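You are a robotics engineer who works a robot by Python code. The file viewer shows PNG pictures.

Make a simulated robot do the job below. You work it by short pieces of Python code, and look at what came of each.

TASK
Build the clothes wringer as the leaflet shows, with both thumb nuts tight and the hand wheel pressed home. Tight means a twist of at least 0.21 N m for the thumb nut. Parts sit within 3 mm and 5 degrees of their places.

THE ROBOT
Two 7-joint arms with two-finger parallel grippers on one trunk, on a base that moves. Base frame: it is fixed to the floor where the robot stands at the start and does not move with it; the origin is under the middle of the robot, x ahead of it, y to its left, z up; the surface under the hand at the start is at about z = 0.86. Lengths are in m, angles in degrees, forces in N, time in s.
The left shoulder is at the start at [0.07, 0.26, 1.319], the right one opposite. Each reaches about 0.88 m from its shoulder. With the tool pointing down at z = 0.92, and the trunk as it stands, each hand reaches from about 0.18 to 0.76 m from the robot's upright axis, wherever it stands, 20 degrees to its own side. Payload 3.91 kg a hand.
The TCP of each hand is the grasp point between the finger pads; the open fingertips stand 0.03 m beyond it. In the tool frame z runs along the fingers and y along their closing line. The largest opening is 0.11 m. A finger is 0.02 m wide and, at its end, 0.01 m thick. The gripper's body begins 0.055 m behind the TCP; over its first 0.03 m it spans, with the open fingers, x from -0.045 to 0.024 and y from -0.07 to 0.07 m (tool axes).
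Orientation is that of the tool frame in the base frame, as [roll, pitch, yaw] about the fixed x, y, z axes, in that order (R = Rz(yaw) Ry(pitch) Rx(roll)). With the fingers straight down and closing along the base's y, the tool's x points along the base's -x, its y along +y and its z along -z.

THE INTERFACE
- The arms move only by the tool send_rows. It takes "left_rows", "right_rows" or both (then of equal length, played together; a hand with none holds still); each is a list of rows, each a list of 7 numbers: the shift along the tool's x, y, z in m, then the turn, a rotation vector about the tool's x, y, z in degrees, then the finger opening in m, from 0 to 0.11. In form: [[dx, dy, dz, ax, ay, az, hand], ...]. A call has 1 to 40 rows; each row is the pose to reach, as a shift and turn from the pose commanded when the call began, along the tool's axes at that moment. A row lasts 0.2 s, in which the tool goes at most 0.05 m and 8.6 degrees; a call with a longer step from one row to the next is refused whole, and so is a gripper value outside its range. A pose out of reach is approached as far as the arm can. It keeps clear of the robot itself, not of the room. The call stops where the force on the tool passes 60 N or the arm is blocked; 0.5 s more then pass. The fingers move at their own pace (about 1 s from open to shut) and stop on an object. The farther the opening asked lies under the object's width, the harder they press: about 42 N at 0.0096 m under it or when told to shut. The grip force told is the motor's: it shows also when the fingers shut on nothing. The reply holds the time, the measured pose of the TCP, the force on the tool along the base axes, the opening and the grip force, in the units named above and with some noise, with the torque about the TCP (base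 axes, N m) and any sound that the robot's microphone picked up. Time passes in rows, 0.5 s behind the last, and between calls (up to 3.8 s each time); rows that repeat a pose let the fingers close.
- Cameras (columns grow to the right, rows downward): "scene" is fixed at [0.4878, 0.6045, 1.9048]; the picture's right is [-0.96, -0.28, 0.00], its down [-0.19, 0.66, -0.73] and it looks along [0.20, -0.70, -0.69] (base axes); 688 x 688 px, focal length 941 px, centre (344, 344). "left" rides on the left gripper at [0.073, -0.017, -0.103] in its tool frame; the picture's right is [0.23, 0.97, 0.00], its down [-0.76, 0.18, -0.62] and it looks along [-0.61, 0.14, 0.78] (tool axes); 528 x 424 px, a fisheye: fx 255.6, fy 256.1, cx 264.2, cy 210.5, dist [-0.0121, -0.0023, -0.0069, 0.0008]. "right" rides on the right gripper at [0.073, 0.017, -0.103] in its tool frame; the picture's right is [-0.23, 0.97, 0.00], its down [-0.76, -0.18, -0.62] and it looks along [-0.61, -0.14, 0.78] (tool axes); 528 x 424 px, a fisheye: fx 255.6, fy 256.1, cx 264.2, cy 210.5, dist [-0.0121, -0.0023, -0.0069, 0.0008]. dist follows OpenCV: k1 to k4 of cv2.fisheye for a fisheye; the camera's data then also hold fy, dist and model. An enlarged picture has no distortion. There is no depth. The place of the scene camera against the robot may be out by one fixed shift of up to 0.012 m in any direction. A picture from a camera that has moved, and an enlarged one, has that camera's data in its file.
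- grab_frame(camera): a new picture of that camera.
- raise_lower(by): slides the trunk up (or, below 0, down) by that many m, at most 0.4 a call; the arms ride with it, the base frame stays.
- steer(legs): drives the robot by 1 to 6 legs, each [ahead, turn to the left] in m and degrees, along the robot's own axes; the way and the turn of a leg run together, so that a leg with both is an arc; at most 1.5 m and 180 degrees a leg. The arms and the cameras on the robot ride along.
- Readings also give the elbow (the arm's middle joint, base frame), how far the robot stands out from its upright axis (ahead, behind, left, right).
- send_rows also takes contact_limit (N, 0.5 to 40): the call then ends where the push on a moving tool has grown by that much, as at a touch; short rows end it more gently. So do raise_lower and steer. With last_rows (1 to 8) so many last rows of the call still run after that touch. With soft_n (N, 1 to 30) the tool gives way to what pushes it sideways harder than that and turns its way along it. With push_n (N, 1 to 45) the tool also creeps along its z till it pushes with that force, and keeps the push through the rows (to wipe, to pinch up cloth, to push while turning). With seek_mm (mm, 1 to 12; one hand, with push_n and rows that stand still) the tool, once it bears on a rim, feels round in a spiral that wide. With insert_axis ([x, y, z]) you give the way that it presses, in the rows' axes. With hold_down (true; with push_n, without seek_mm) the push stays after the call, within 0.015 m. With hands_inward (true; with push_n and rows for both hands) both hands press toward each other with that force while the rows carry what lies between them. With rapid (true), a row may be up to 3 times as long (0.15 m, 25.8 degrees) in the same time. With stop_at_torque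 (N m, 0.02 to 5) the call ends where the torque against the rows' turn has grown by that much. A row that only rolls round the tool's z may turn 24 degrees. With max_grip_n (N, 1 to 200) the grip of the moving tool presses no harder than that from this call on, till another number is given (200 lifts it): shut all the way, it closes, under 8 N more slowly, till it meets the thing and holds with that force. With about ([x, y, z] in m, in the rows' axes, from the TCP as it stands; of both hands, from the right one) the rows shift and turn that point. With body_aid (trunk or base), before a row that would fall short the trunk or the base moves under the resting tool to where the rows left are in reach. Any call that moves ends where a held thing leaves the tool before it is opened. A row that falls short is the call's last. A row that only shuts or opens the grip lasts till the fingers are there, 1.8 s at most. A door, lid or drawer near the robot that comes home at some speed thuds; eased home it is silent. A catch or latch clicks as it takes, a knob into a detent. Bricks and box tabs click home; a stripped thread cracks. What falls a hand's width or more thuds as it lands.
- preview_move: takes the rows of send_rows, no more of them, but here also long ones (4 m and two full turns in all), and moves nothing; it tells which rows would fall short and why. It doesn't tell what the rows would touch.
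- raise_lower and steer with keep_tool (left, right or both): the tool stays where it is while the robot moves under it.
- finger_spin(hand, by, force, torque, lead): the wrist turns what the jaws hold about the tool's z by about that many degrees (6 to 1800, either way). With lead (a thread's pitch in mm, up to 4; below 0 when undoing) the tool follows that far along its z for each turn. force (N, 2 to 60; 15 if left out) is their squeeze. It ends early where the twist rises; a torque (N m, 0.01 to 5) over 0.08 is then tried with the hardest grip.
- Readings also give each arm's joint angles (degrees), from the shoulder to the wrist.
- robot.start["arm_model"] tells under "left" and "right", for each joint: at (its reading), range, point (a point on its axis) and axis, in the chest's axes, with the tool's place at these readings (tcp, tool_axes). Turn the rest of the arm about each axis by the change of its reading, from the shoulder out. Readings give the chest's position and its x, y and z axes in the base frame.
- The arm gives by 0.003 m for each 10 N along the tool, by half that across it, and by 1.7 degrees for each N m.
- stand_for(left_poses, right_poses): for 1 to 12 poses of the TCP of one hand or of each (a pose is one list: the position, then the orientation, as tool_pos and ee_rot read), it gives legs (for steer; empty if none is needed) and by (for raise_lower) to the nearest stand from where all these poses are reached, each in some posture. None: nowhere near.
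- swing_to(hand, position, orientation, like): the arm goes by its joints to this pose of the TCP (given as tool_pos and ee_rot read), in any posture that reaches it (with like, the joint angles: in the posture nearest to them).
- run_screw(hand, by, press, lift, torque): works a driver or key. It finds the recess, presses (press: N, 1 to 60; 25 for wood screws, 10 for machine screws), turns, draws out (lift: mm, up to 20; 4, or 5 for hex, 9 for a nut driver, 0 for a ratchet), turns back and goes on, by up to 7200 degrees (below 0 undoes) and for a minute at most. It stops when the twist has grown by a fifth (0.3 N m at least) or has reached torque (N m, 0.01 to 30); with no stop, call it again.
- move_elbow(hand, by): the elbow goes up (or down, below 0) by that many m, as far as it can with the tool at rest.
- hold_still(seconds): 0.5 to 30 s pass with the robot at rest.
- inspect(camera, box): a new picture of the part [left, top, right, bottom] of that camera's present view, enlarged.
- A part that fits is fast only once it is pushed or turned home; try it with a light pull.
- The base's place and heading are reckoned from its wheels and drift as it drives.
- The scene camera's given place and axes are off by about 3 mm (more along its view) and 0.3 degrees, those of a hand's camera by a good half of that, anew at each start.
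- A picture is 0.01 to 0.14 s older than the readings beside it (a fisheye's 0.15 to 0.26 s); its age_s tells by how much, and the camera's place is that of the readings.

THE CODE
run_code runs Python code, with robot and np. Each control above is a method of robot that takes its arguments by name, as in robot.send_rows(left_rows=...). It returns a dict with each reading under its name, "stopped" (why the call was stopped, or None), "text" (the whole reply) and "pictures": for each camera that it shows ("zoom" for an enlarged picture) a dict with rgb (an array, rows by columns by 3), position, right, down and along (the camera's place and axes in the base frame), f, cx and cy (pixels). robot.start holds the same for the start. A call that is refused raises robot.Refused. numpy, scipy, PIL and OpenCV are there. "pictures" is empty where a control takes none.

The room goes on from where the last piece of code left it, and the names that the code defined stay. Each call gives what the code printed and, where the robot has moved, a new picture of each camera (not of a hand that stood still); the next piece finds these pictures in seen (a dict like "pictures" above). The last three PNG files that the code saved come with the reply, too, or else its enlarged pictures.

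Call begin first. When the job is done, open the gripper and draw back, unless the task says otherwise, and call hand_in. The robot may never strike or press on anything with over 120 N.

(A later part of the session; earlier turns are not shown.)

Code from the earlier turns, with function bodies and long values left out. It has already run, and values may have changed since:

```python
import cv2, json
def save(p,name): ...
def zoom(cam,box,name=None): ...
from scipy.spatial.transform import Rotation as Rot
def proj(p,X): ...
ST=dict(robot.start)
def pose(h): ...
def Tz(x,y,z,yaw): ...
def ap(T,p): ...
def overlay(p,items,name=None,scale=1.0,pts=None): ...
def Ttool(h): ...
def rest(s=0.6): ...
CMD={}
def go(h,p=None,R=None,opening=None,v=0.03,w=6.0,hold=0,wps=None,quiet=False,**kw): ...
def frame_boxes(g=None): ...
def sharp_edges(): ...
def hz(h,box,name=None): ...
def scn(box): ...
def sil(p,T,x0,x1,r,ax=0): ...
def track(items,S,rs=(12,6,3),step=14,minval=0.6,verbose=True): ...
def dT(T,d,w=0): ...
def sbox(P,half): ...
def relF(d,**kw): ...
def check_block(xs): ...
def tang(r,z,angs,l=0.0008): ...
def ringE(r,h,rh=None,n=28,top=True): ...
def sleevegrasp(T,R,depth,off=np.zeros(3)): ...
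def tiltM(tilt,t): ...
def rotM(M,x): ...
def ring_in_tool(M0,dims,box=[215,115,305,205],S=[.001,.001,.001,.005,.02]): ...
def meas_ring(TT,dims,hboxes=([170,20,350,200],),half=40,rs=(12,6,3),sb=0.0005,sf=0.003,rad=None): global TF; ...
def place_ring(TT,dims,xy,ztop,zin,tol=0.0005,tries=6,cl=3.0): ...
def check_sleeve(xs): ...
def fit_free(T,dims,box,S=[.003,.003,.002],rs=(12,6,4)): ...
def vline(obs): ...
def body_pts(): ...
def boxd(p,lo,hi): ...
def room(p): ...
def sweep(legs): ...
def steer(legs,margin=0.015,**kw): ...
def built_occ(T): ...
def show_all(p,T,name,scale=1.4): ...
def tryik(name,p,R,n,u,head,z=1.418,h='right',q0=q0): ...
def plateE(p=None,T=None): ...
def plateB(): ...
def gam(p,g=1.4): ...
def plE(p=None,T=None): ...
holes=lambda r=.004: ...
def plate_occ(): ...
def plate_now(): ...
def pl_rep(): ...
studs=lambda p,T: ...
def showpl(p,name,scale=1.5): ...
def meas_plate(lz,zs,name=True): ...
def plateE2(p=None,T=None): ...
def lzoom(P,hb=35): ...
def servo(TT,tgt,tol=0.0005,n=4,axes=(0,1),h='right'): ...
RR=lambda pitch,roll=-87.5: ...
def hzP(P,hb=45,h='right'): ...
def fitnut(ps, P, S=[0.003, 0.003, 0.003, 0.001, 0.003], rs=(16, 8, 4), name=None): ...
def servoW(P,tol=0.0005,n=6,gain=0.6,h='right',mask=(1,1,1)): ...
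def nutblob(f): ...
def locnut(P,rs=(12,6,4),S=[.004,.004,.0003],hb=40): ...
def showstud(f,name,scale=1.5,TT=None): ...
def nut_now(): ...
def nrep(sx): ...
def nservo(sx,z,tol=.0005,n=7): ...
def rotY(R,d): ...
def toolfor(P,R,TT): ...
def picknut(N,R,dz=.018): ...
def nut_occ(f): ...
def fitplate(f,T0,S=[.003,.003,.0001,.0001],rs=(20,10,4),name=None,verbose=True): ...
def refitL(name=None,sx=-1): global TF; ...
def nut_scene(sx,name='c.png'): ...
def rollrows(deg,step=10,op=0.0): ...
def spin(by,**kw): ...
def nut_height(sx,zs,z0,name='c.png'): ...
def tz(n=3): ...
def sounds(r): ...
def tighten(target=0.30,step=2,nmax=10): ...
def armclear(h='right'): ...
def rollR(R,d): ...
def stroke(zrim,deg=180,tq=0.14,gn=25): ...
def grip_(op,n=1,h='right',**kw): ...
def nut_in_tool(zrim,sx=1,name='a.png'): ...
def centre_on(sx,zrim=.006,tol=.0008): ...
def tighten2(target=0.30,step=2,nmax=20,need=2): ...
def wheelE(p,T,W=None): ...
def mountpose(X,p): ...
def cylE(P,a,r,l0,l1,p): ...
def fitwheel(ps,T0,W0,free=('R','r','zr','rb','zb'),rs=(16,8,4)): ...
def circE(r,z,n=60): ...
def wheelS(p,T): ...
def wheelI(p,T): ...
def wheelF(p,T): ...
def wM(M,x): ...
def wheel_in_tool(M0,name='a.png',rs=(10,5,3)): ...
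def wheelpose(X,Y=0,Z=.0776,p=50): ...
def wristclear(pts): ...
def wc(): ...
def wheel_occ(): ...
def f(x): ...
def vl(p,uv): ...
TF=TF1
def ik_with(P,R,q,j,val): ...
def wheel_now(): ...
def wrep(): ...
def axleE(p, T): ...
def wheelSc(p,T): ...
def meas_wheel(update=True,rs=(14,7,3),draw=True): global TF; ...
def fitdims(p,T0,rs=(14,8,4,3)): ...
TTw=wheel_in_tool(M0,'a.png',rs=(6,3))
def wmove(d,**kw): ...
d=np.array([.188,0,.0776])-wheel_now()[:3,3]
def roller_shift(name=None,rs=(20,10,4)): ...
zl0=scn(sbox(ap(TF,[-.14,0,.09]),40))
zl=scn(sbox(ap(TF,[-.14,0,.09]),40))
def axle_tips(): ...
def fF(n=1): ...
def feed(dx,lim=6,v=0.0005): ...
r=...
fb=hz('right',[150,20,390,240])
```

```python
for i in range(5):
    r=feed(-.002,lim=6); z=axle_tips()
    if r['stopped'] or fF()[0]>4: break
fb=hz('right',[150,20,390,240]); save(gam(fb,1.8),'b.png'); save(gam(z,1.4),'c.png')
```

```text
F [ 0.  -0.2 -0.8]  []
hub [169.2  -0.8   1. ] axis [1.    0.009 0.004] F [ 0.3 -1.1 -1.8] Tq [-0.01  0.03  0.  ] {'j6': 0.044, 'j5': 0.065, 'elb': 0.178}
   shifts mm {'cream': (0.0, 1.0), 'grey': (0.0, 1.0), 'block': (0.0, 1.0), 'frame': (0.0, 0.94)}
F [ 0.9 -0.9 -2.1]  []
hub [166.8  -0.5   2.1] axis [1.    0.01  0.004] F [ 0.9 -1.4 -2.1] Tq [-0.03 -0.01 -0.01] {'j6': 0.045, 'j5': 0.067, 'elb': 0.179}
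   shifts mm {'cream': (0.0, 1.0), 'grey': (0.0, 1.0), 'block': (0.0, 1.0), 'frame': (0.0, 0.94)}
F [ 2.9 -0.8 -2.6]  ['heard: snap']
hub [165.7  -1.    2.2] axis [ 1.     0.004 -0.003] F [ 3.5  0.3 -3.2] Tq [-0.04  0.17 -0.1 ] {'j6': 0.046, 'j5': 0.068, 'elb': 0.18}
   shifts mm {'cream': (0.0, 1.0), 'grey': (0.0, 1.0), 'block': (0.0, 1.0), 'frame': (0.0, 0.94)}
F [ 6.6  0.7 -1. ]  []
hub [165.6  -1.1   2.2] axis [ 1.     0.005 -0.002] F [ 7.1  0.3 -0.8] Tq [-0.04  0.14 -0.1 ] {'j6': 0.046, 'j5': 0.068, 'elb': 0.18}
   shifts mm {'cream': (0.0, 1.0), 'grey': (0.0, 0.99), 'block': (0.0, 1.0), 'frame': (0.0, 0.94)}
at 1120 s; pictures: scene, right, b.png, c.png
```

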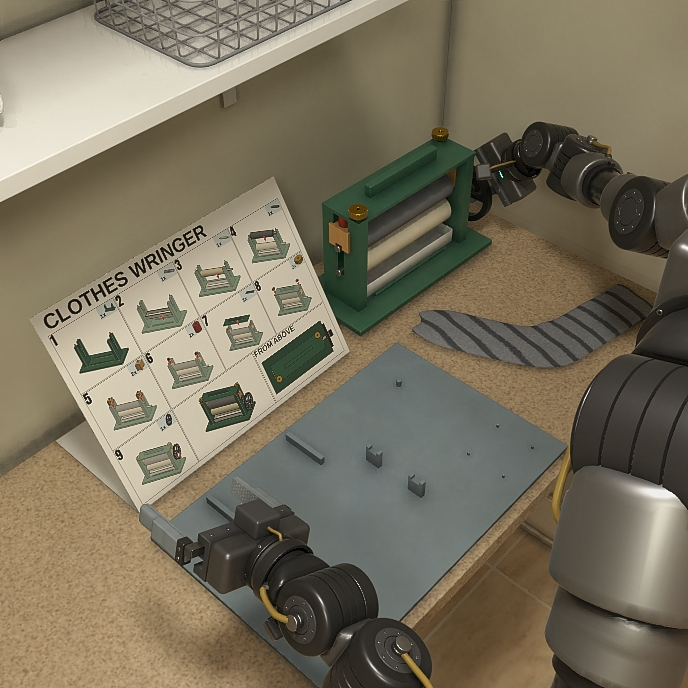

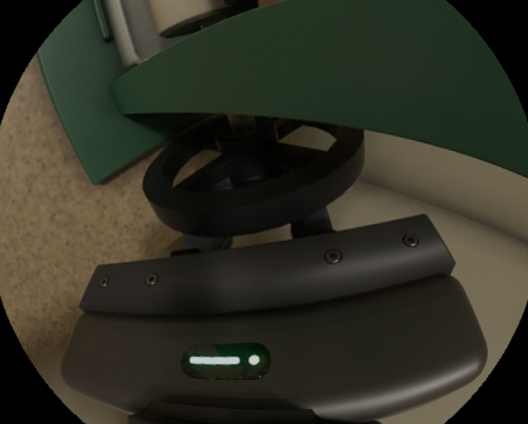

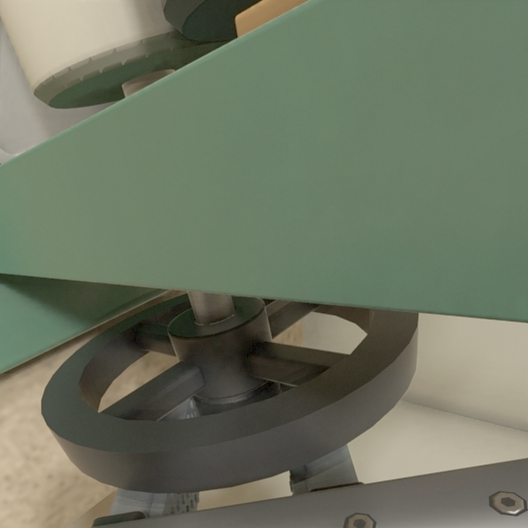

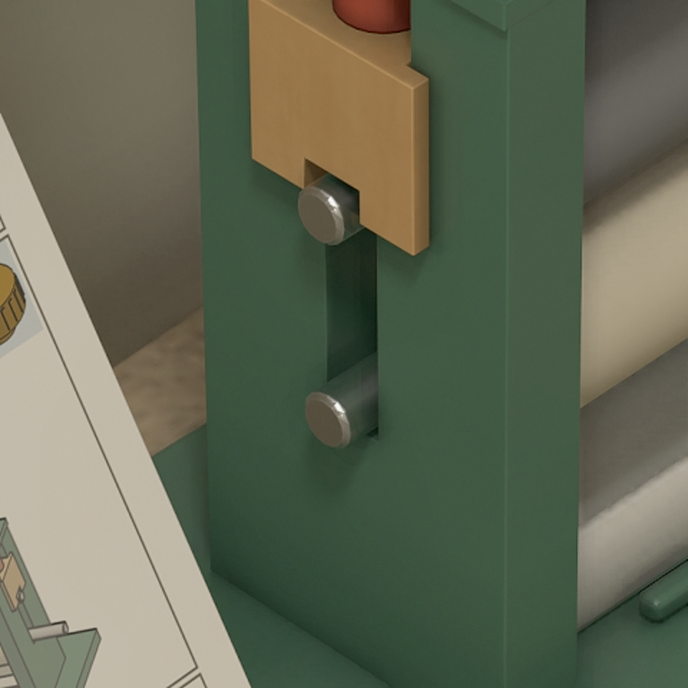

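```python
for i in range(4):
    r=wmove([-.0015,0,0],v=0.0005); s=sounds(r); F=fF(); print('F',F.round(1),s); wrep(); z=axle_tips()
    if F[0]>17: break
```

```text
F [ 8.7 -2.  -2.2] []
hub [165.6  -0.9   2.2] axis [ 1.     0.002 -0.002] F [ 8.7 -1.8 -3.2] Tq [-0.06  0.09 -0.06] {'j6': 0.045, 'j5': 0.067, 'elb': 0.179}
   shifts mm {'cream': (-0.2, 0.99), 'grey': (-0.1, 0.98), 'block': (0.0, 1.0), 'frame': (0.0, 0.94)}
F [ 8.4 -0.3 -2.3] []
hub [165.1  -0.9   0.8] axis [ 1.     0.002 -0.002] F [ 8.3  0.1 -3.1] Tq [-0.04  0.18  0.  ] {'j6': 0.047, 'j5': 0.069, 'elb': 0.181}
   shifts mm {'cream': (-0.8, 1.0), 'grey': (-0.8, 0.98), 'block': (0.0, 1.0), 'frame': (0.0, 0.94)}
F [ 8.3 -0.  -2.4] []
hub [164.5  -0.1   1.1] axis [1.    0.002 0.   ] F [ 7.8  1.8 -2.1] Tq [-0.02  0.13 -0.04] {'j6': 0.048, 'j5': 0.071, 'elb': 0.183}
   shifts mm {'cream': (-1.8, 0.99), 'grey': (-1.8, 0.97), 'block': (-0.8, 1.0), 'frame': (0.0, 0.94)}
F [ 9.9  1.6 -1.2] []
hub [164.2  -0.2   1.1] axis [1.    0.004 0.   ] F [ 9.6  1.8 -1.3] Tq [-0.05  0.15 -0.05] {'j6': 0.048, 'j5': 0.07, 'elb': 0.182}
   shifts mm {'cream': (-1.9, 0.98), 'grey': (-1.9, 0.97), 'block': (-0.8, 0.99), 'frame': (0.0, 0.94)}
at 1125 s; pictures: scene, 1405_zoom.png, 1408_zoom.png, 1411_zoom.png
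```

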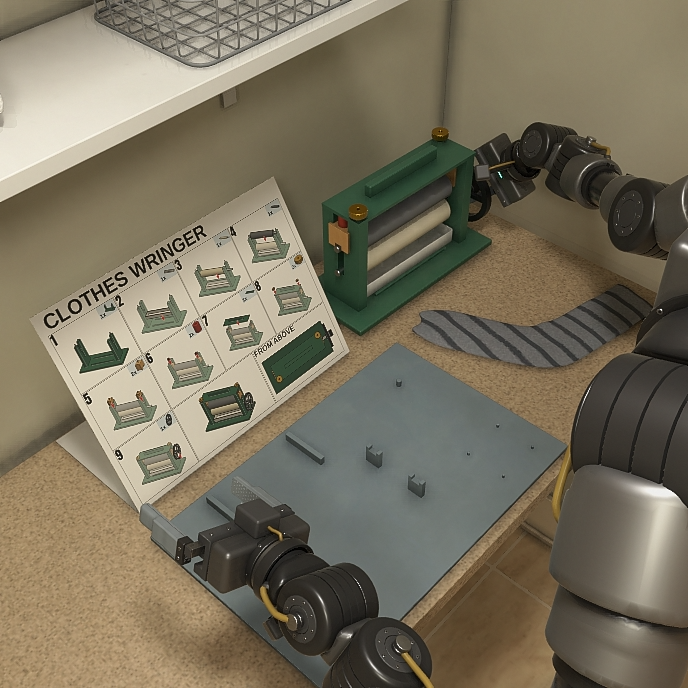

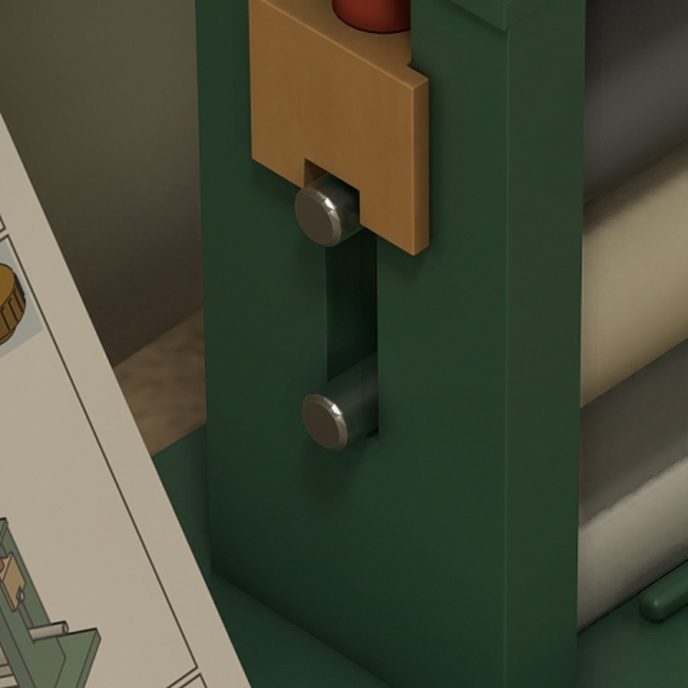

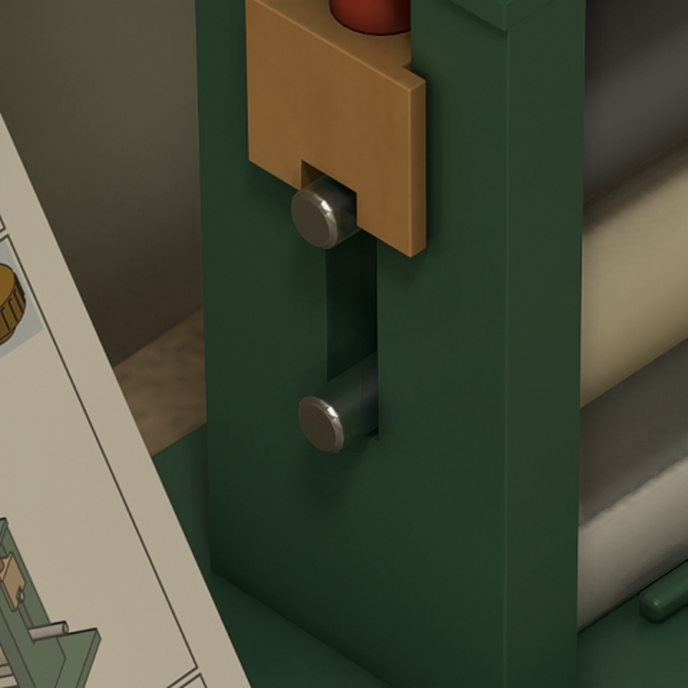

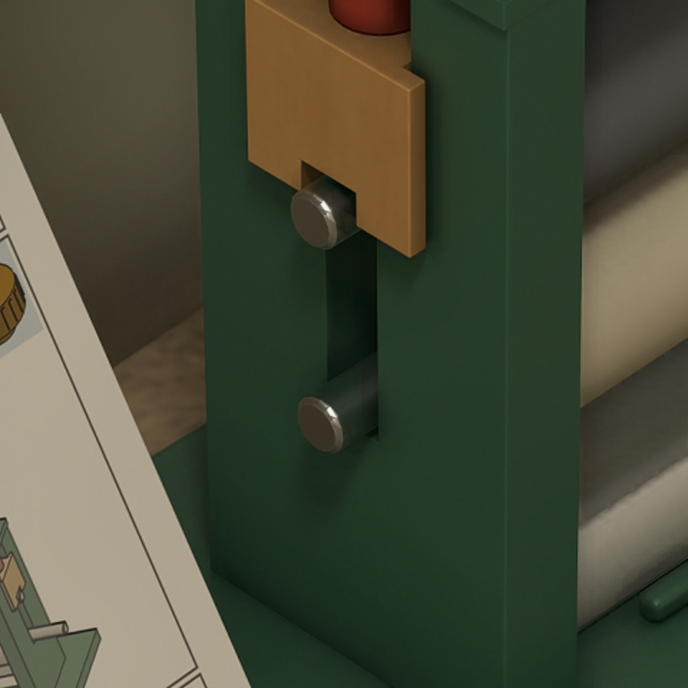

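```python
def axle_tips():
    z=scn(sbox(ap(TF,[-.14,0,.09]),40))
    g0=zl0['rgb'].astype(np.float32); g1=z['rgb'].astype(np.float32)
    def mt(box):
        x0,y0,x1,y1=box; t=g0[y0:y1,x0:x1]; m=40; a=g1[max(0,y0-m):y1+m,max(0,x0-m):x1+m]
        r=cv2.matchTemplate(a,t,cv2.TM_CCOEFF_NORMED); _,v,_,l=cv2.minMaxLoc(r); return np.array([l[0]+max(0,x0-m)-x0,l[1]+max(0,y0-m)-y0]),v
    ux=proj(z,ap(TF,[-.146,0,.0776]))-proj(z,ap(TF,[-.147,0,.0776])); res={}
    for nm,b in(('cream',(300,388,350,450)),('grey',(294,184,342,246)),('block',(380,200,440,265)),('frame',(480,0,540,50))):
        d,v=mt(b); res[nm]=round(float(d@ux/(ux@ux)),1)
    print('   shifts mm',res); return z,res
wmove([.005,0,0],v=0.0007); F=fF(); print('F',F.round(1)); wrep(); z,res=axle_tips()
for i in range(12):
    r=wmove([.001,0,0],v=0.0005); s=sounds(r); F=fF(); print('F',F.round(1),s,(wheel_now()[0,3]*1000).round(1)); z,res=axle_tips()
    if res['cream']>=-0.25 or F[0]<-16: break
save(np.hstack([gam(zl0,1.4)['rgb'],gam(z,1.4)['rgb']]),'c.png')
```

```text
F [ 2.7 -0.7  0.1]
hub [164.2  -0.2   1.1] axis [1.    0.004 0.   ] F [ 2.2 -0.3 -0.6] Tq [ 0.02  0.05 -0.26] {'j6': 0.048, 'j5': 0.07, 'elb': 0.182}
   shifts mm {'cream': -2.1, 'grey': -1.9, 'block': -0.8, 'frame': 0.0}
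F [ 2.4 -0.4  0.4] [] 164.2
   shifts mm {'cream': -2.1, 'grey': -1.9, 'block': -0.8, 'frame': 0.0}
F [ 0.6 -0.8 -1.4] [] 164.2
   shifts mm {'cream': -2.1, 'grey': -1.9, 'block': -1.0, 'frame': 0.0}
F [-4.  -0.2 -2.1] [] 164.3
   shifts mm {'cream': -2.1, 'grey': -1.9, 'block': -1.0, 'frame': 0.0}
F [-3.9 -2.8 -2. ] [] 164.2
   shifts mm {'cream': -2.1, 'grey': -1.9, 'block': -1.0, 'frame': 0.0}
F [-4.9 -2.4 -2.2] [] 164.2
   shifts mm {'cream': -2.1, 'grey': -1.9, 'block': -1.0, 'frame': 0.0}
F [-5.1 -0.2 -1.9] [] 164.2
   shifts mm {'cream': -1.9, 'grey': -1.8, 'block': -0.8, 'frame': 0.0}
F [-0.7  0.6 -1.8] [] 169.4
   shifts mm {'cream': -1.9, 'grey': -1.8, 'block': -0.8, 'frame': 0.0}
F [-0.7  0.8 -0.4] [] 168.7
   shifts mm {'cream': -1.9, 'grey': -1.8, 'block': -0.8, 'frame': 0.0}
F [-0.2  0.1 -1. ] [] 171.3
   shifts mm {'cream': -1.9, 'grey': -1.8, 'block': -0.8, 'frame': 0.0}
F [-0.1 -0.6 -0.5] [] 171.9
   shifts mm {'cream': -1.9, 'grey': -1.8, 'block': -0.8, 'frame': 0.0}
F [-1.1 -1.8 -1.5] [] 172.3
   shifts mm {'cream': -1.9, 'grey': -1.8, 'block': -0.8, 'frame': 0.0}
F [-0.7 -0.9 -0.4] [] 174.5
   shifts mm {'cream': -1.9, 'grey': -1.8, 'block': -0.8, 'frame': 0.0}
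at 1141 s; pictures: scene, right, c.png
```

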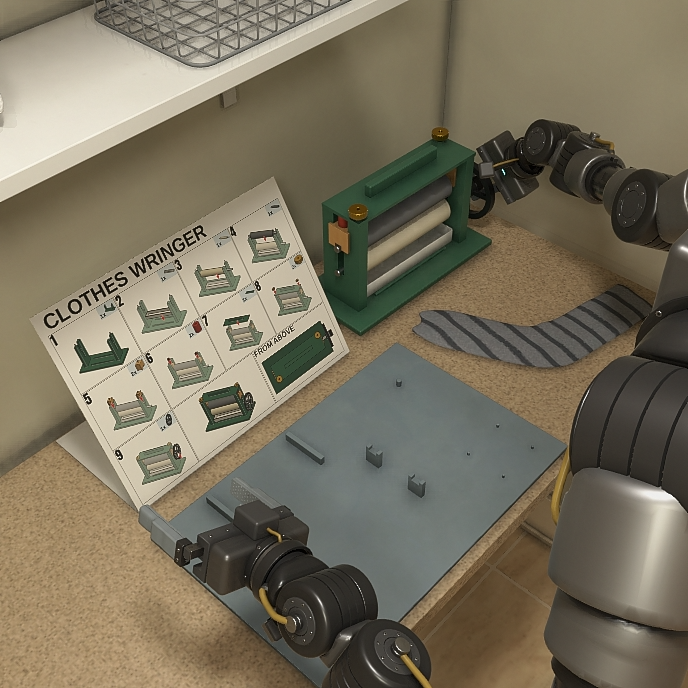

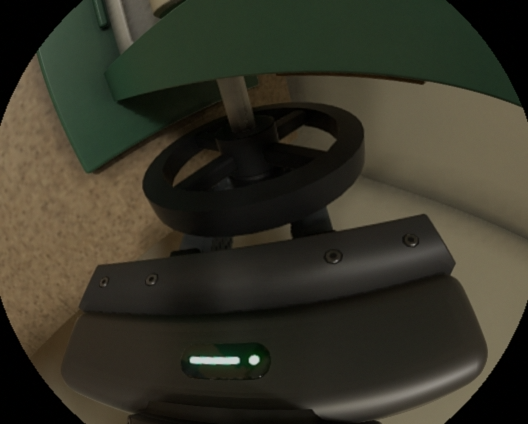

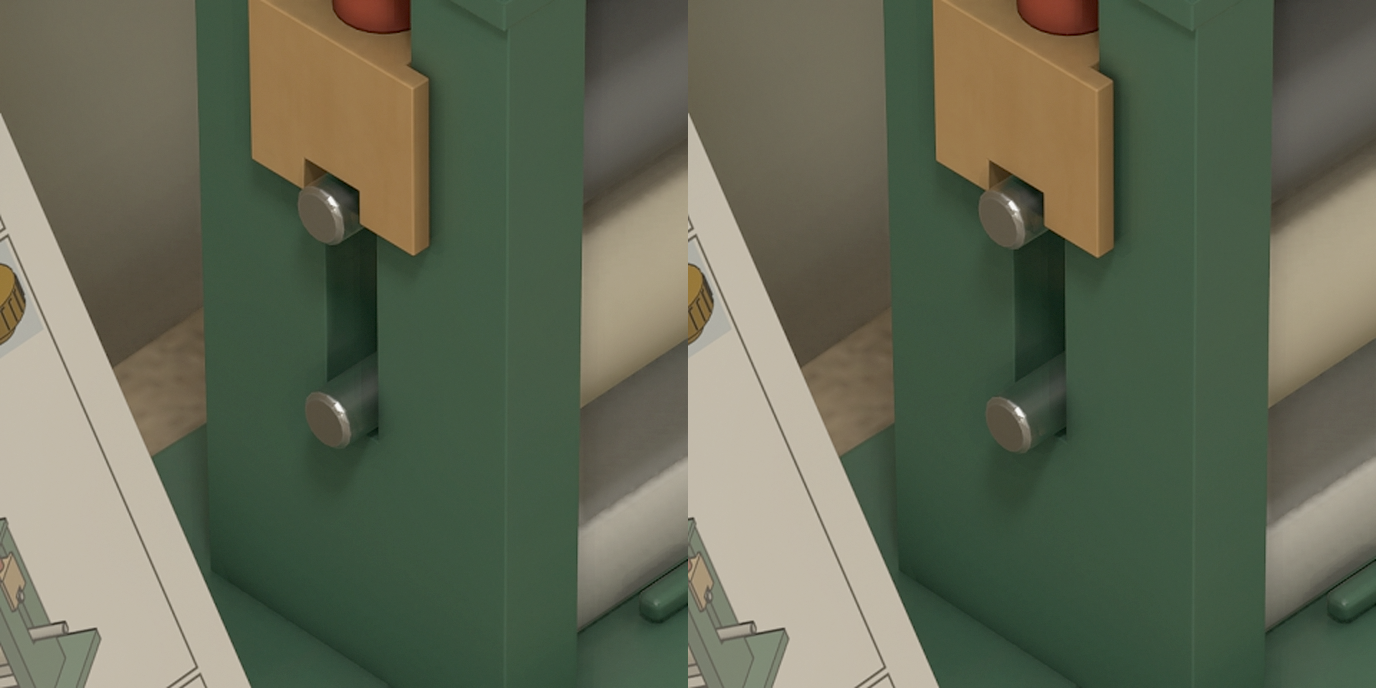

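```python
lf=zoom('scene',[278,305,348,375]); lf2=zoom('scene',[252,305,352,405])
save(cv2.resize(gam(lf,1.8)['rgb'],None,fx=1.4,fy=1.4,interpolation=cv2.INTER_CUBIC),'a.png'); save(cv2.resize(gam(lf2,1.8)['rgb'],None,fx=1.4,fy=1.4,interpolation=cv2.INTER_CUBIC),'b.png')
```

```text
at 1141 s; pictures: a.png, b.png
```

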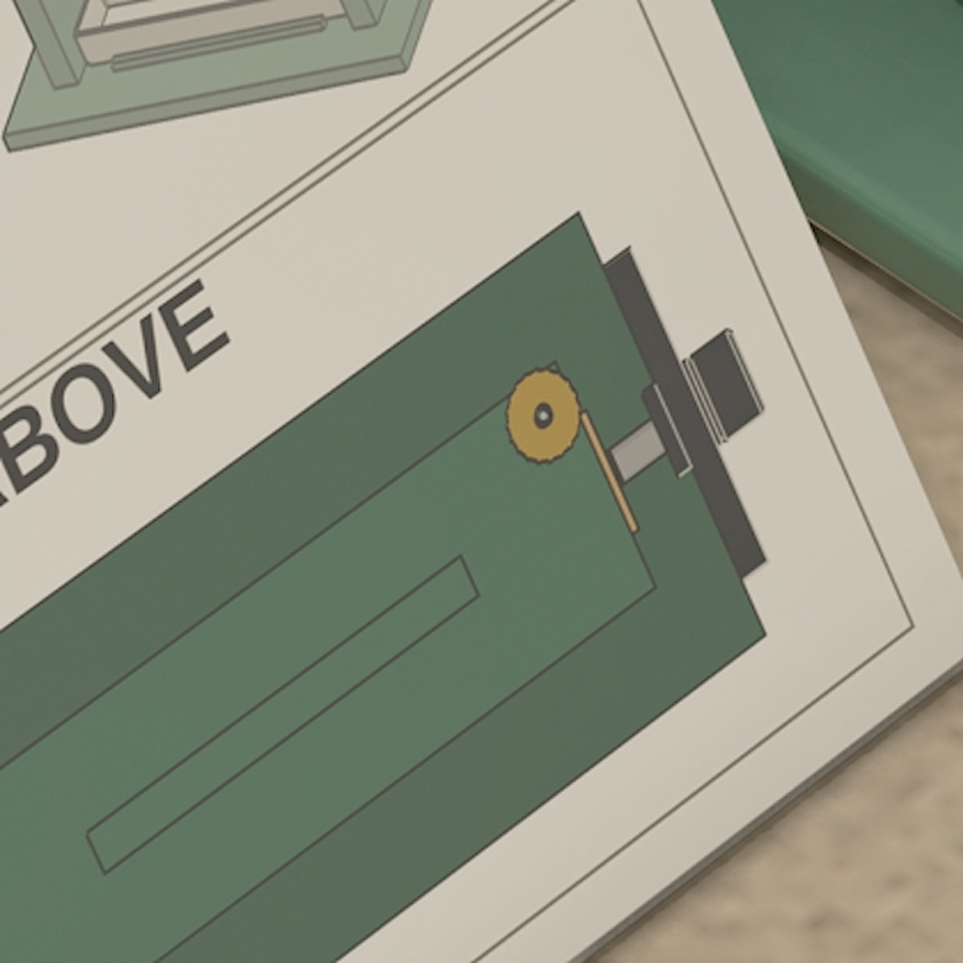

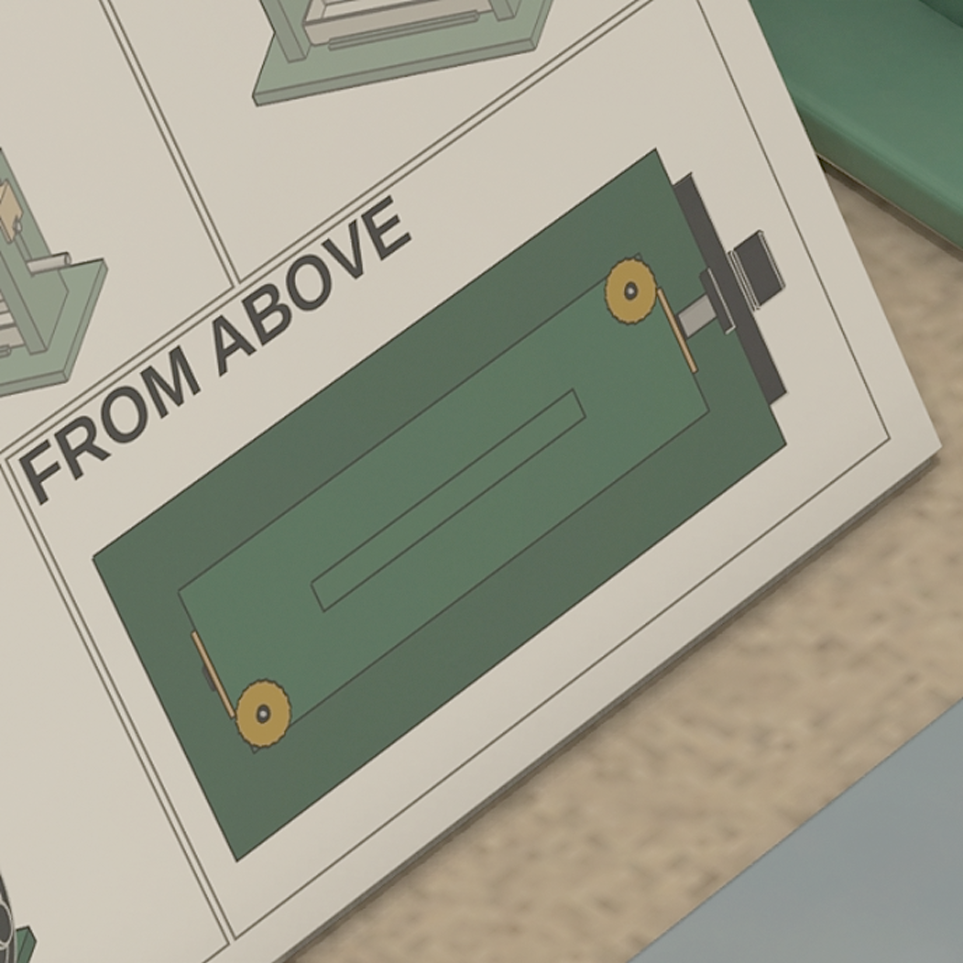

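```python
src=np.array([(94,557),(656,149),(786,444),(237,861)],np.float32); dst=np.array([(-173,76),(173,76),(173,-76),(-173,-76)],np.float32)
Hm=cv2.getPerspectiveTransform(src,dst)
tr=lambda pts: cv2.perspectiveTransform(np.array([pts],np.float32),Hm)[0].round(1)
print('nuts',tr([(263,714),(630.5,291)]),'plate',tr([(179,592),(708,410)]),'rib',tr([(312,583),(573,390),(585,417),(324,610)]))
big=cv2.resize(gam(lf2,1.8)['rgb'],None,fx=1.4,fy=1.4,interpolation=cv2.INTER_CUBIC)
outs=[]
for x0 in(-175,110):
    S=np.array([[6,0,-6*x0],[0,-6,6*45],[0,0,1.]]); im=cv2.warpPerspective(big,S@Hm,(6*105,6*90),flags=cv2.INTER_CUBIC)
    for xx in range(x0,x0+105,5):
        cv2.line(im,(6*(xx-x0),0),(6*(xx-x0),14 if xx%10 else 26),(255,0,0),1)
        if xx%10==0: cv2.putText(im,str(abs(xx)),(6*(xx-x0)-12,40),0,.4,(255,0,0),1)
    outs.append(im)
save(outs[0],'a.png'); save(outs[1],'b.png')
g=outs[1].astype(float).sum(2)
for y,nm in((6*45-6*10,'y=10'),(6*45-6*35,'y=35'),(6*45+6*10,'y=-10')):
    row=g[y-3:y+4].mean(0); d=np.abs(np.gradient(row)); pk=[i for i in range(1,len(d)-1) if d[i]>6 and d[i]>=d[i-1] and d[i]>d[i+1]]; print(nm,[round(110+i/6,1) for i in pk])
```

```text
nuts [[-130.7  -28.5]
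 [ 130.    28.5]] plate [[-142.8   40.1]
 [ 142.   -39.8]] rib [[-81.2   6.9]
 [ 81.1   6.7]
 [ 81.1  -7. ]
 [-81.5  -6.6]]
y=10 [141.7, 142.8, 144.8, 146.2, 166.2, 172.2, 173.5, 175.0, 183.0, 184.3, 185.5, 186.7, 187.5, 188.7, 190.0, 191.3, 203.3, 204.7, 205.8, 207.0]
y=35 [116.7, 118.0, 142.0, 143.3, 172.2, 183.0, 184.5]
y=-10 [141.5, 143.0, 144.8, 146.2, 166.2, 172.2, 173.5, 183.0, 184.3, 185.5, 186.7, 187.7, 188.7, 189.8, 191.2, 203.7, 204.7, 205.8, 207.3]
at 1141 s; pictures: a.png, b.png
```

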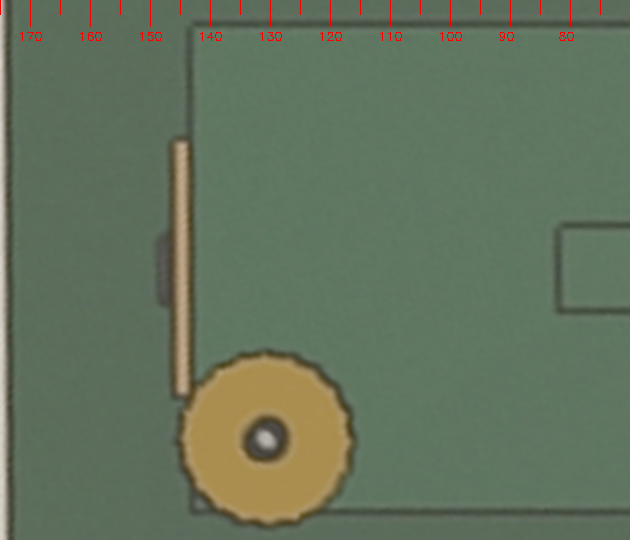

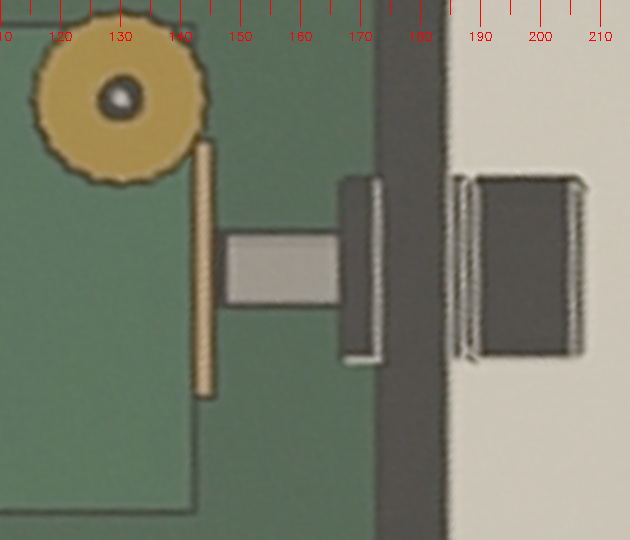

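```python
def tips_abs(z=None,name='c.png'):
    z=z or scn(sbox(ap(TF,[-.14,0,.1]),40)); out={}
    its=[dict(p=z,T=lambda x:dT(TF,TF[:3,:3]@x),E=sharp_edges(),B=frame_boxes(),occ=lambda x:built_occ(TF))]
    x=track(its,[.0007,.0007,.0003],rs=(6,3),verbose=False); Tf=dT(TF,TF[:3,:3]@x); L=[]
    for nm,zz in(('cream',.0776),('grey',.1256)):
        def E(p,T):
            o=ap(np.linalg.inv(T),p['position']); a0=np.arctan2(o[2],o[1]); return [((0,a[0],a[1]),(0,b[0],b[1])) for a,b in tang(.006,0,a0+np.pi+np.linspace(-1.2,1.2,9),.0006)]+sil(p,T,0.0005,.003,.006)
        it=dict(p=z,T=lambda y,zz=zz:Tf@Tz(-.1475+y[0],y[1],zz+y[2],0),E=E,minlen=2)
        y=track([it],[.003,.0002,.0002],rs=(12,6,3),verbose=False); out[nm]=round((-.1475+y[0]-.001)*1000,1); L.append((it['T'](y),E(z,it['T'](y)),(255,255,0)))
    overlay(gam(z,1.5),L,name,1.3); print('frame',(x*1000).round(1),'left tips',out)
tips_abs(zl0,'a.png'); tips_abs()
```

```text
frame [ 0.1 -0.3  0.1] left tips {'cream': np.float64(-148.6), 'grey': np.float64(-149.0)}
frame [ 0.1 -0.2  0.1] left tips {'cream': np.float64(-150.7), 'grey': np.float64(-150.8)}
at 1141 s; pictures: a.png, c.png
```

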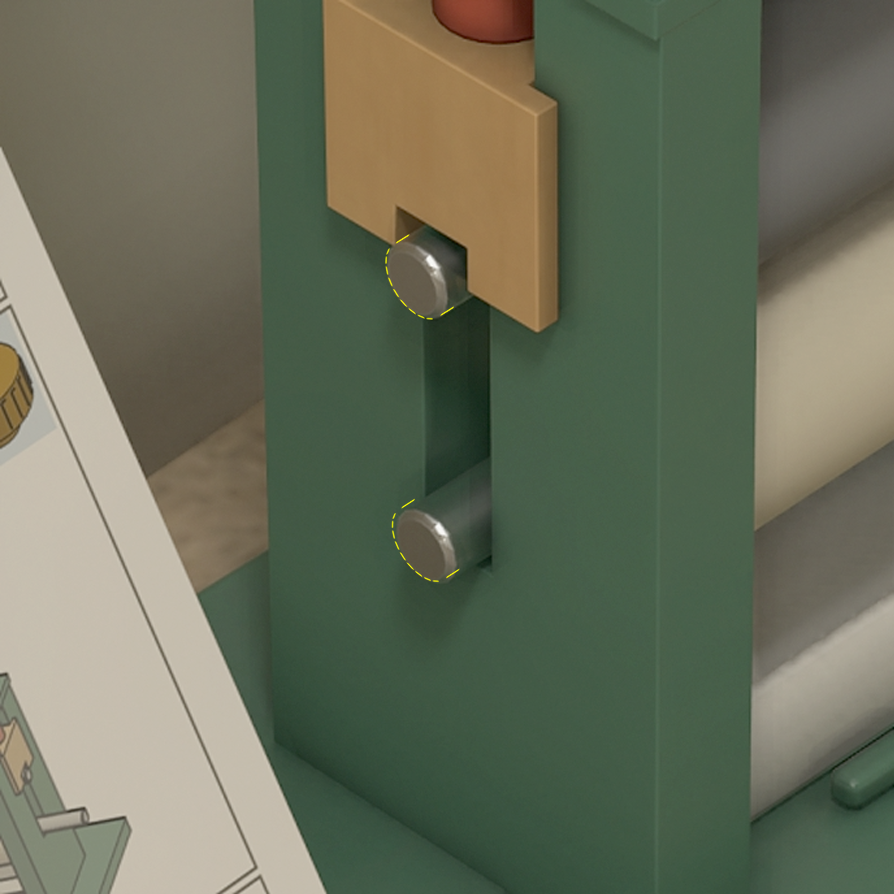

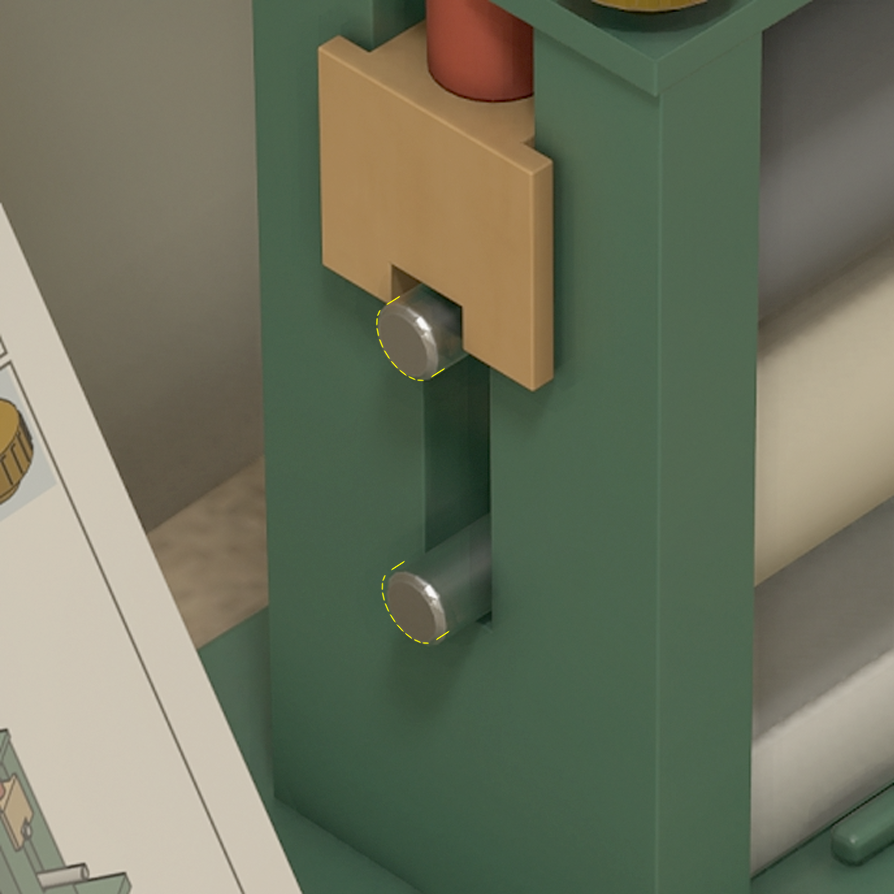

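```python
print(fF(2).round(2)); wrep()
z,res=axle_tips(); save(z,'a.png')
tips_abs(name='c.png')
z2=scn(sbox(ap(TF,[.05,0,.09]),130)); save(z2,'b.png')
print(CMD['right'][0], pose('right')[0])
```

```text
[-0.35 -1.   -0.46]
hub [174.5  -0.4   1.4] axis [1.    0.01  0.002] F [-0.2 -1.4 -0.4] Tq [-0.01 -0.    0.01] {'j6': 0.037, 'j5': 0.058, 'elb': 0.171}
   shifts mm {'cream': -1.9, 'grey': -1.8, 'block': -0.8, 'frame': 0.0}
frame [ 0.1 -0.3  0.1] left tips {'cream': np.float64(-150.6), 'grey': np.float64(-150.8)}
[ 0.6443 -0.8281  0.9493] [ 0.6448 -0.8286  0.9497]
at 1142 s; pictures: scene, a.png, c.png, b.png
```

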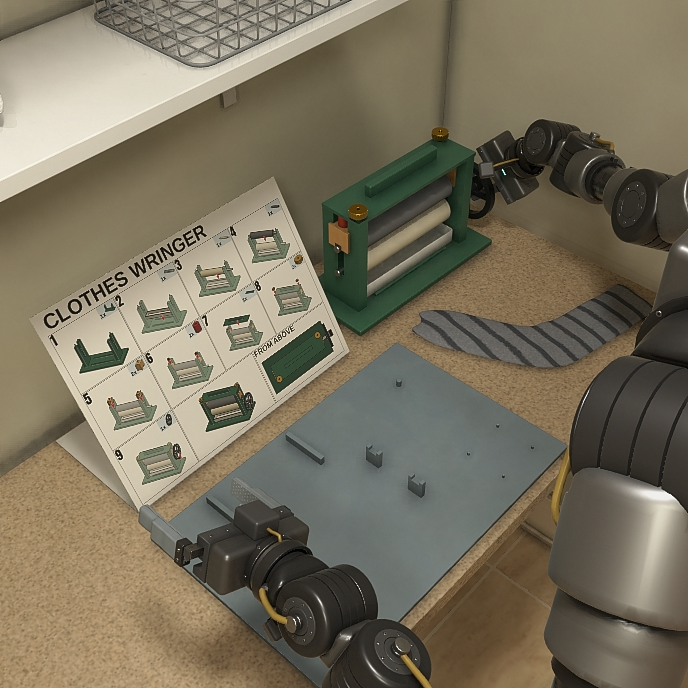

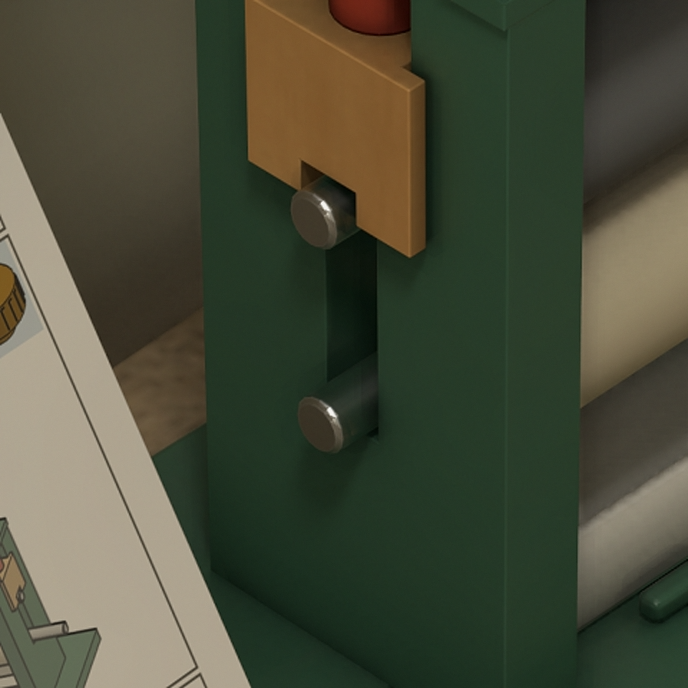

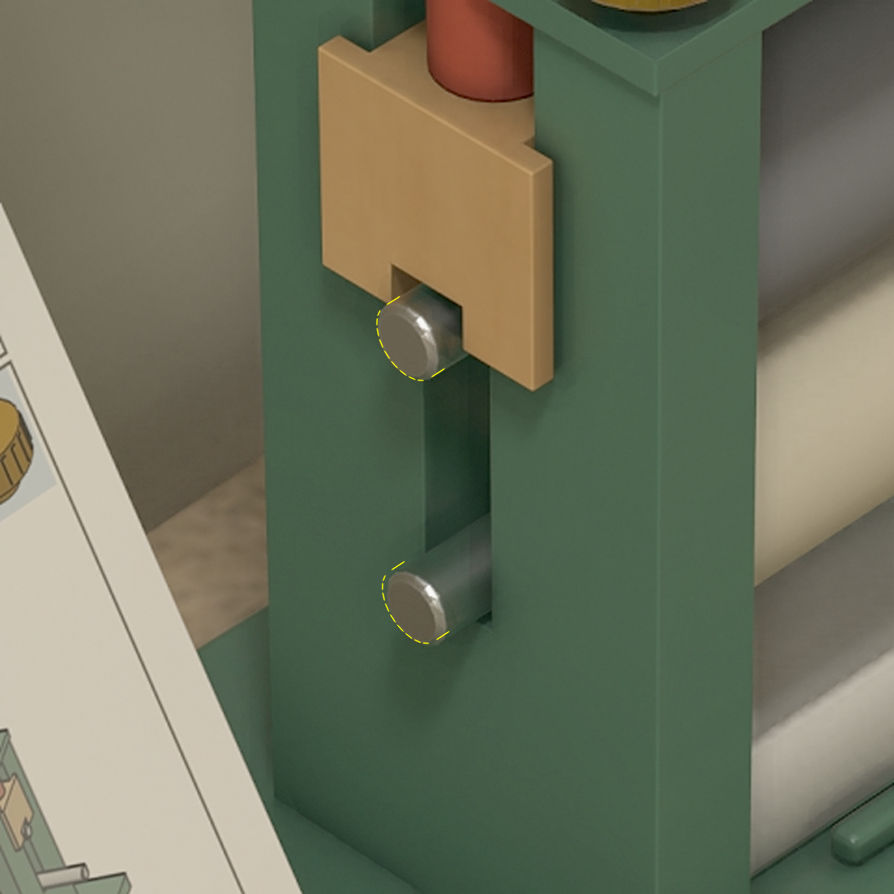

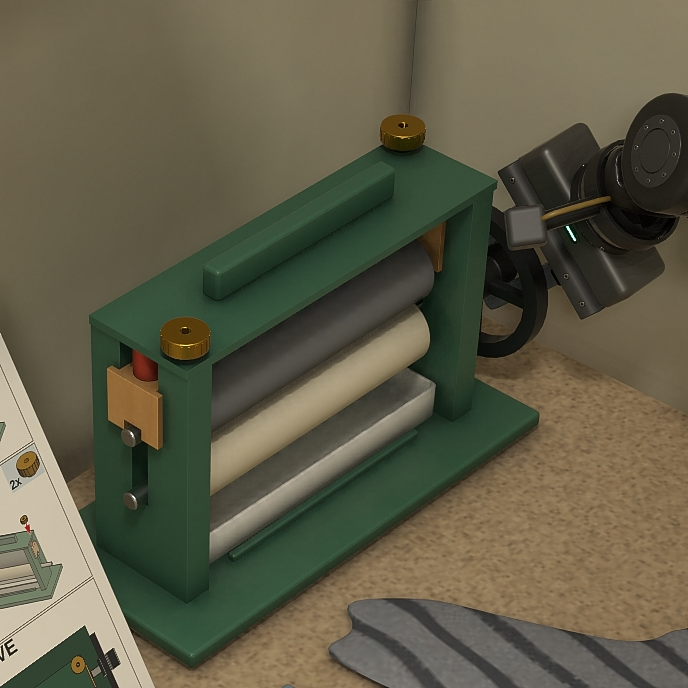

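```python
feed(-.0022,lim=5); feed(-.0022,lim=5)
def FT(n=2):
    Fs=[];Ts=[]
    for i in range(n):
        rest(0.5); Fs.append(ST.get('right_mean force',ST['right_force'])); Ts.append(ST['right_ft_torque'])
    F=np.mean(Fs,0); T=np.mean(Ts,0)
    p,R=pose('right'); c=ap(Ttool('right')@TTw,[0,0,.0055])
    Tc=T+np.cross(p-c,F)
    return TF[:3,:3].T@F, R.T@Tc
F0,T0=FT(4); print(F0.round(2),T0.round(3))
print([k for k in ST.keys()])
```

```text
F [ 0.4 -0.7 -0.9]  []
hub [171.5  -0.7   2.3] axis [1.    0.01  0.004] F [-0.1 -0.7  0.5] Tq [-0.   -0.01  0.04] {'j6': 0.039, 'j5': 0.061, 'elb': 0.174}
F [ 0.5 -0.3 -0.4]  []
hub [169.5  -1.3   2.1] axis [1.    0.01  0.004] F [ 1.1 -0.8 -0.3] Tq [-0.02  0.01 -0.01] {'j6': 0.041, 'j5': 0.063, 'elb': 0.176}
[ 0.09 -0.46 -0.68] [0.001 0.001 0.022]
['stopped', 'text', 'time_s', 'left_tool_pos', 'left_ee_rot', 'left_force', 'left_ft_torque', 'left_opening', 'left_gripper_force', 'left_joint angles', 'left_elbow', 'right_tool_pos', 'right_ee_rot', 'right_force', 'right_ft_torque', 'right_opening', 'right_gripper_force', 'right_joint angles', 'right_elbow', 'trunk travel left (down, up)', 'robot x, y, heading', 'stands out', 'chest position', 'chest axes', 'pictures', 'arm_model', 'left hand out of reach, approached as far as the arm can', "left joints allow a turn about the tool's z of", "right joints allow a turn about the tool's z of", 'right hand out of reach, approached as far as the arm can', 'left_mean force', 'right_mean force', 'stopped in row 9 (right hand)', 'stopped in row 18 (right hand)', 'stopped in row 6 (right hand)', 'stopped in row 13 (right hand)', 'stopped in row 12 (right hand)', 'stopped in row 5 (right hand)', 'stops so far', 'stopped in leg 1', 'stopped in row 2 (right hand)', 'stopped in row 1 (right hand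)', 'cut short', 'stopped in row 4 (right hand)', 'stopped in row 10 (right hand)', 'fingers rolled', 'strokes', 'stopped in row 24 (right hand)', 'stopped in row 3 (right hand)', 'stopped in row 11 (right hand)', 'stopped in row 14 (right hand)', 'heard']
at 1149 s; pictures: scene, right
```

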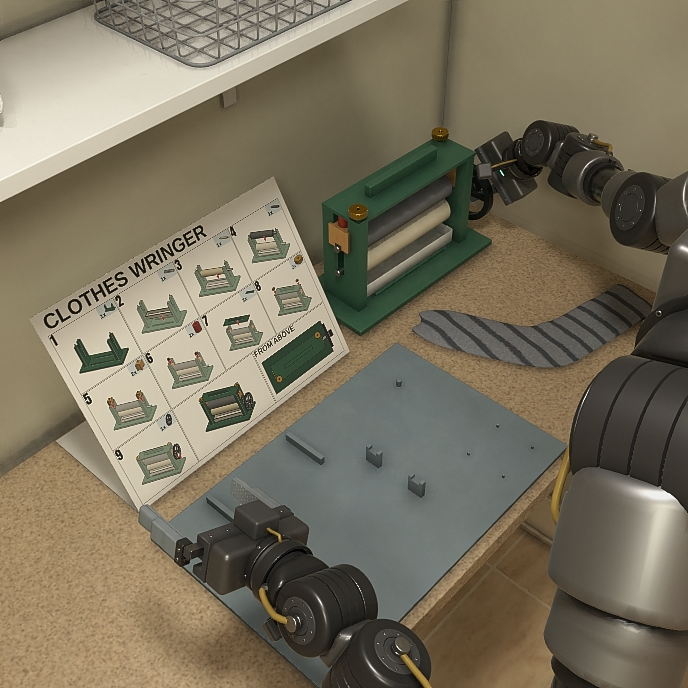

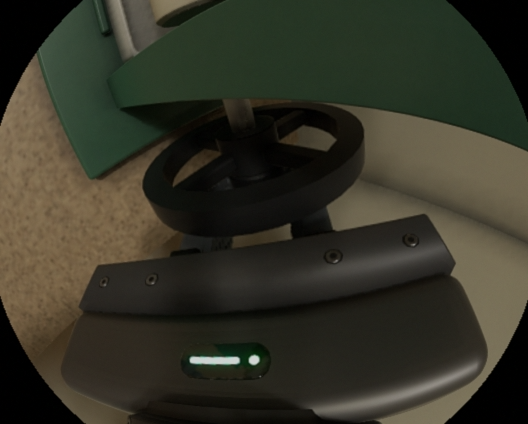

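```python
R_uncant=CMD['right'][1].copy(); p_uncant=CMD['right'][0].copy()
CANT=[0.]
def cant(deg):
    p,R=CMD['right']; T=np.eye(4); T[:3,:3]=R; T[:3,3]=p
    c=ap(T@TTw,[0,0,.0055]); Q=Rot.from_rotvec(np.radians(deg)*R[:,2]).as_matrix()
    r=go('right',c+Q@(p-c),Q@R,w=0.5,quiet=True); CANT[0]+=deg
    F,Tc=FT(3); print('cant',CANT[0],'F',F.round(1),'Tc',(Tc-T0).round(3),sounds(r)); return F,Tc-T0
def nullside(F):
    c=np.clip(np.array([0,F[1]+.4,F[2]+.7])*0.00012,-.0008,.0008)
    if np.abs(c).max()>0.0002: wmove(c)
for i in range(4):
    F,Tc=cant(1.0); nullside(F)
    if abs(Tc[2])>0.15: break
wrep()
```

```text
cant 1.0 F [ 0.4 -1.  -0.4] Tc [-0.001  0.041 -0.038] []
cant 2.0 F [-0.4 -1.8 -1.5] Tc [-0.025  0.034 -0.028] []
cant 3.0 F [ 0.1 -1.4 -2.1] Tc [-0.003  0.012 -0.043] []
cant 4.0 F [-0.2 -1.6 -2.8] Tc [-0.009  0.013 -0.015] []
hub [168.6  -0.9   1.9] axis [ 0.998 -0.04  -0.047] F [-0.8 -2.1 -2.7] Tq [-0.03 -0.04  0.02] {'j6': 0.042, 'j5': 0.066, 'elb': 0.18}
at 1158 s; pictures: scene
```

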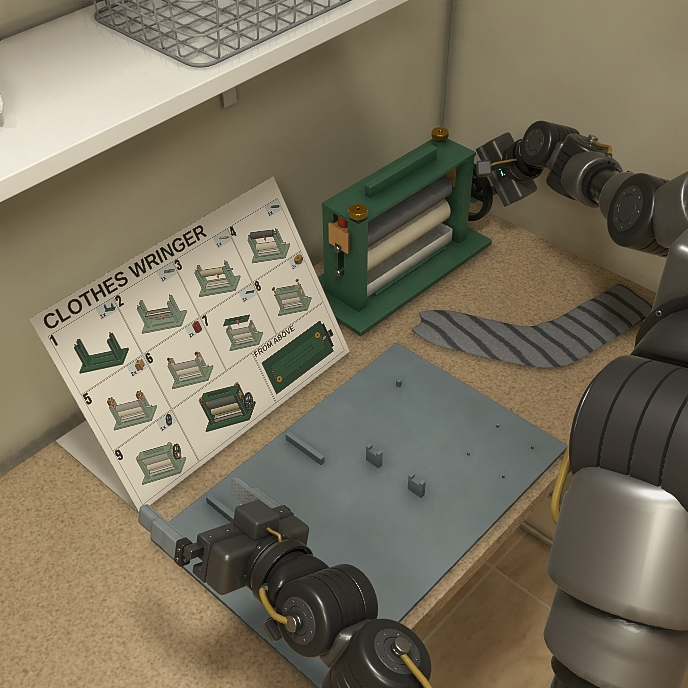

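```python
for i in range(4):
    F,Tc=cant(1.0); nullside(F)
    if abs(Tc[2])>0.15: break
wrep(); z,res=axle_tips()
```

```text
cant 5.0 F [-0.5 -1.3 -1.2] Tc [ 0.001 -0.014 -0.065] []
cant 6.0 F [-1.6  1.   0.1] Tc [-0.047 -0.013 -0.38 ] []
hub [170.1   0.2   0.9] axis [ 0.996 -0.056 -0.065] F [-1.6  0.4 -0. ] Tq [ 0.03 -0.24  0.25] {'j6': 0.041, 'j5': 0.066, 'elb': 0.181}
   shifts mm {'cream': -1.9, 'grey': -1.8, 'block': -0.8, 'frame': 0.0}
at 1162 s; pictures: scene, 1499_zoom.png
```

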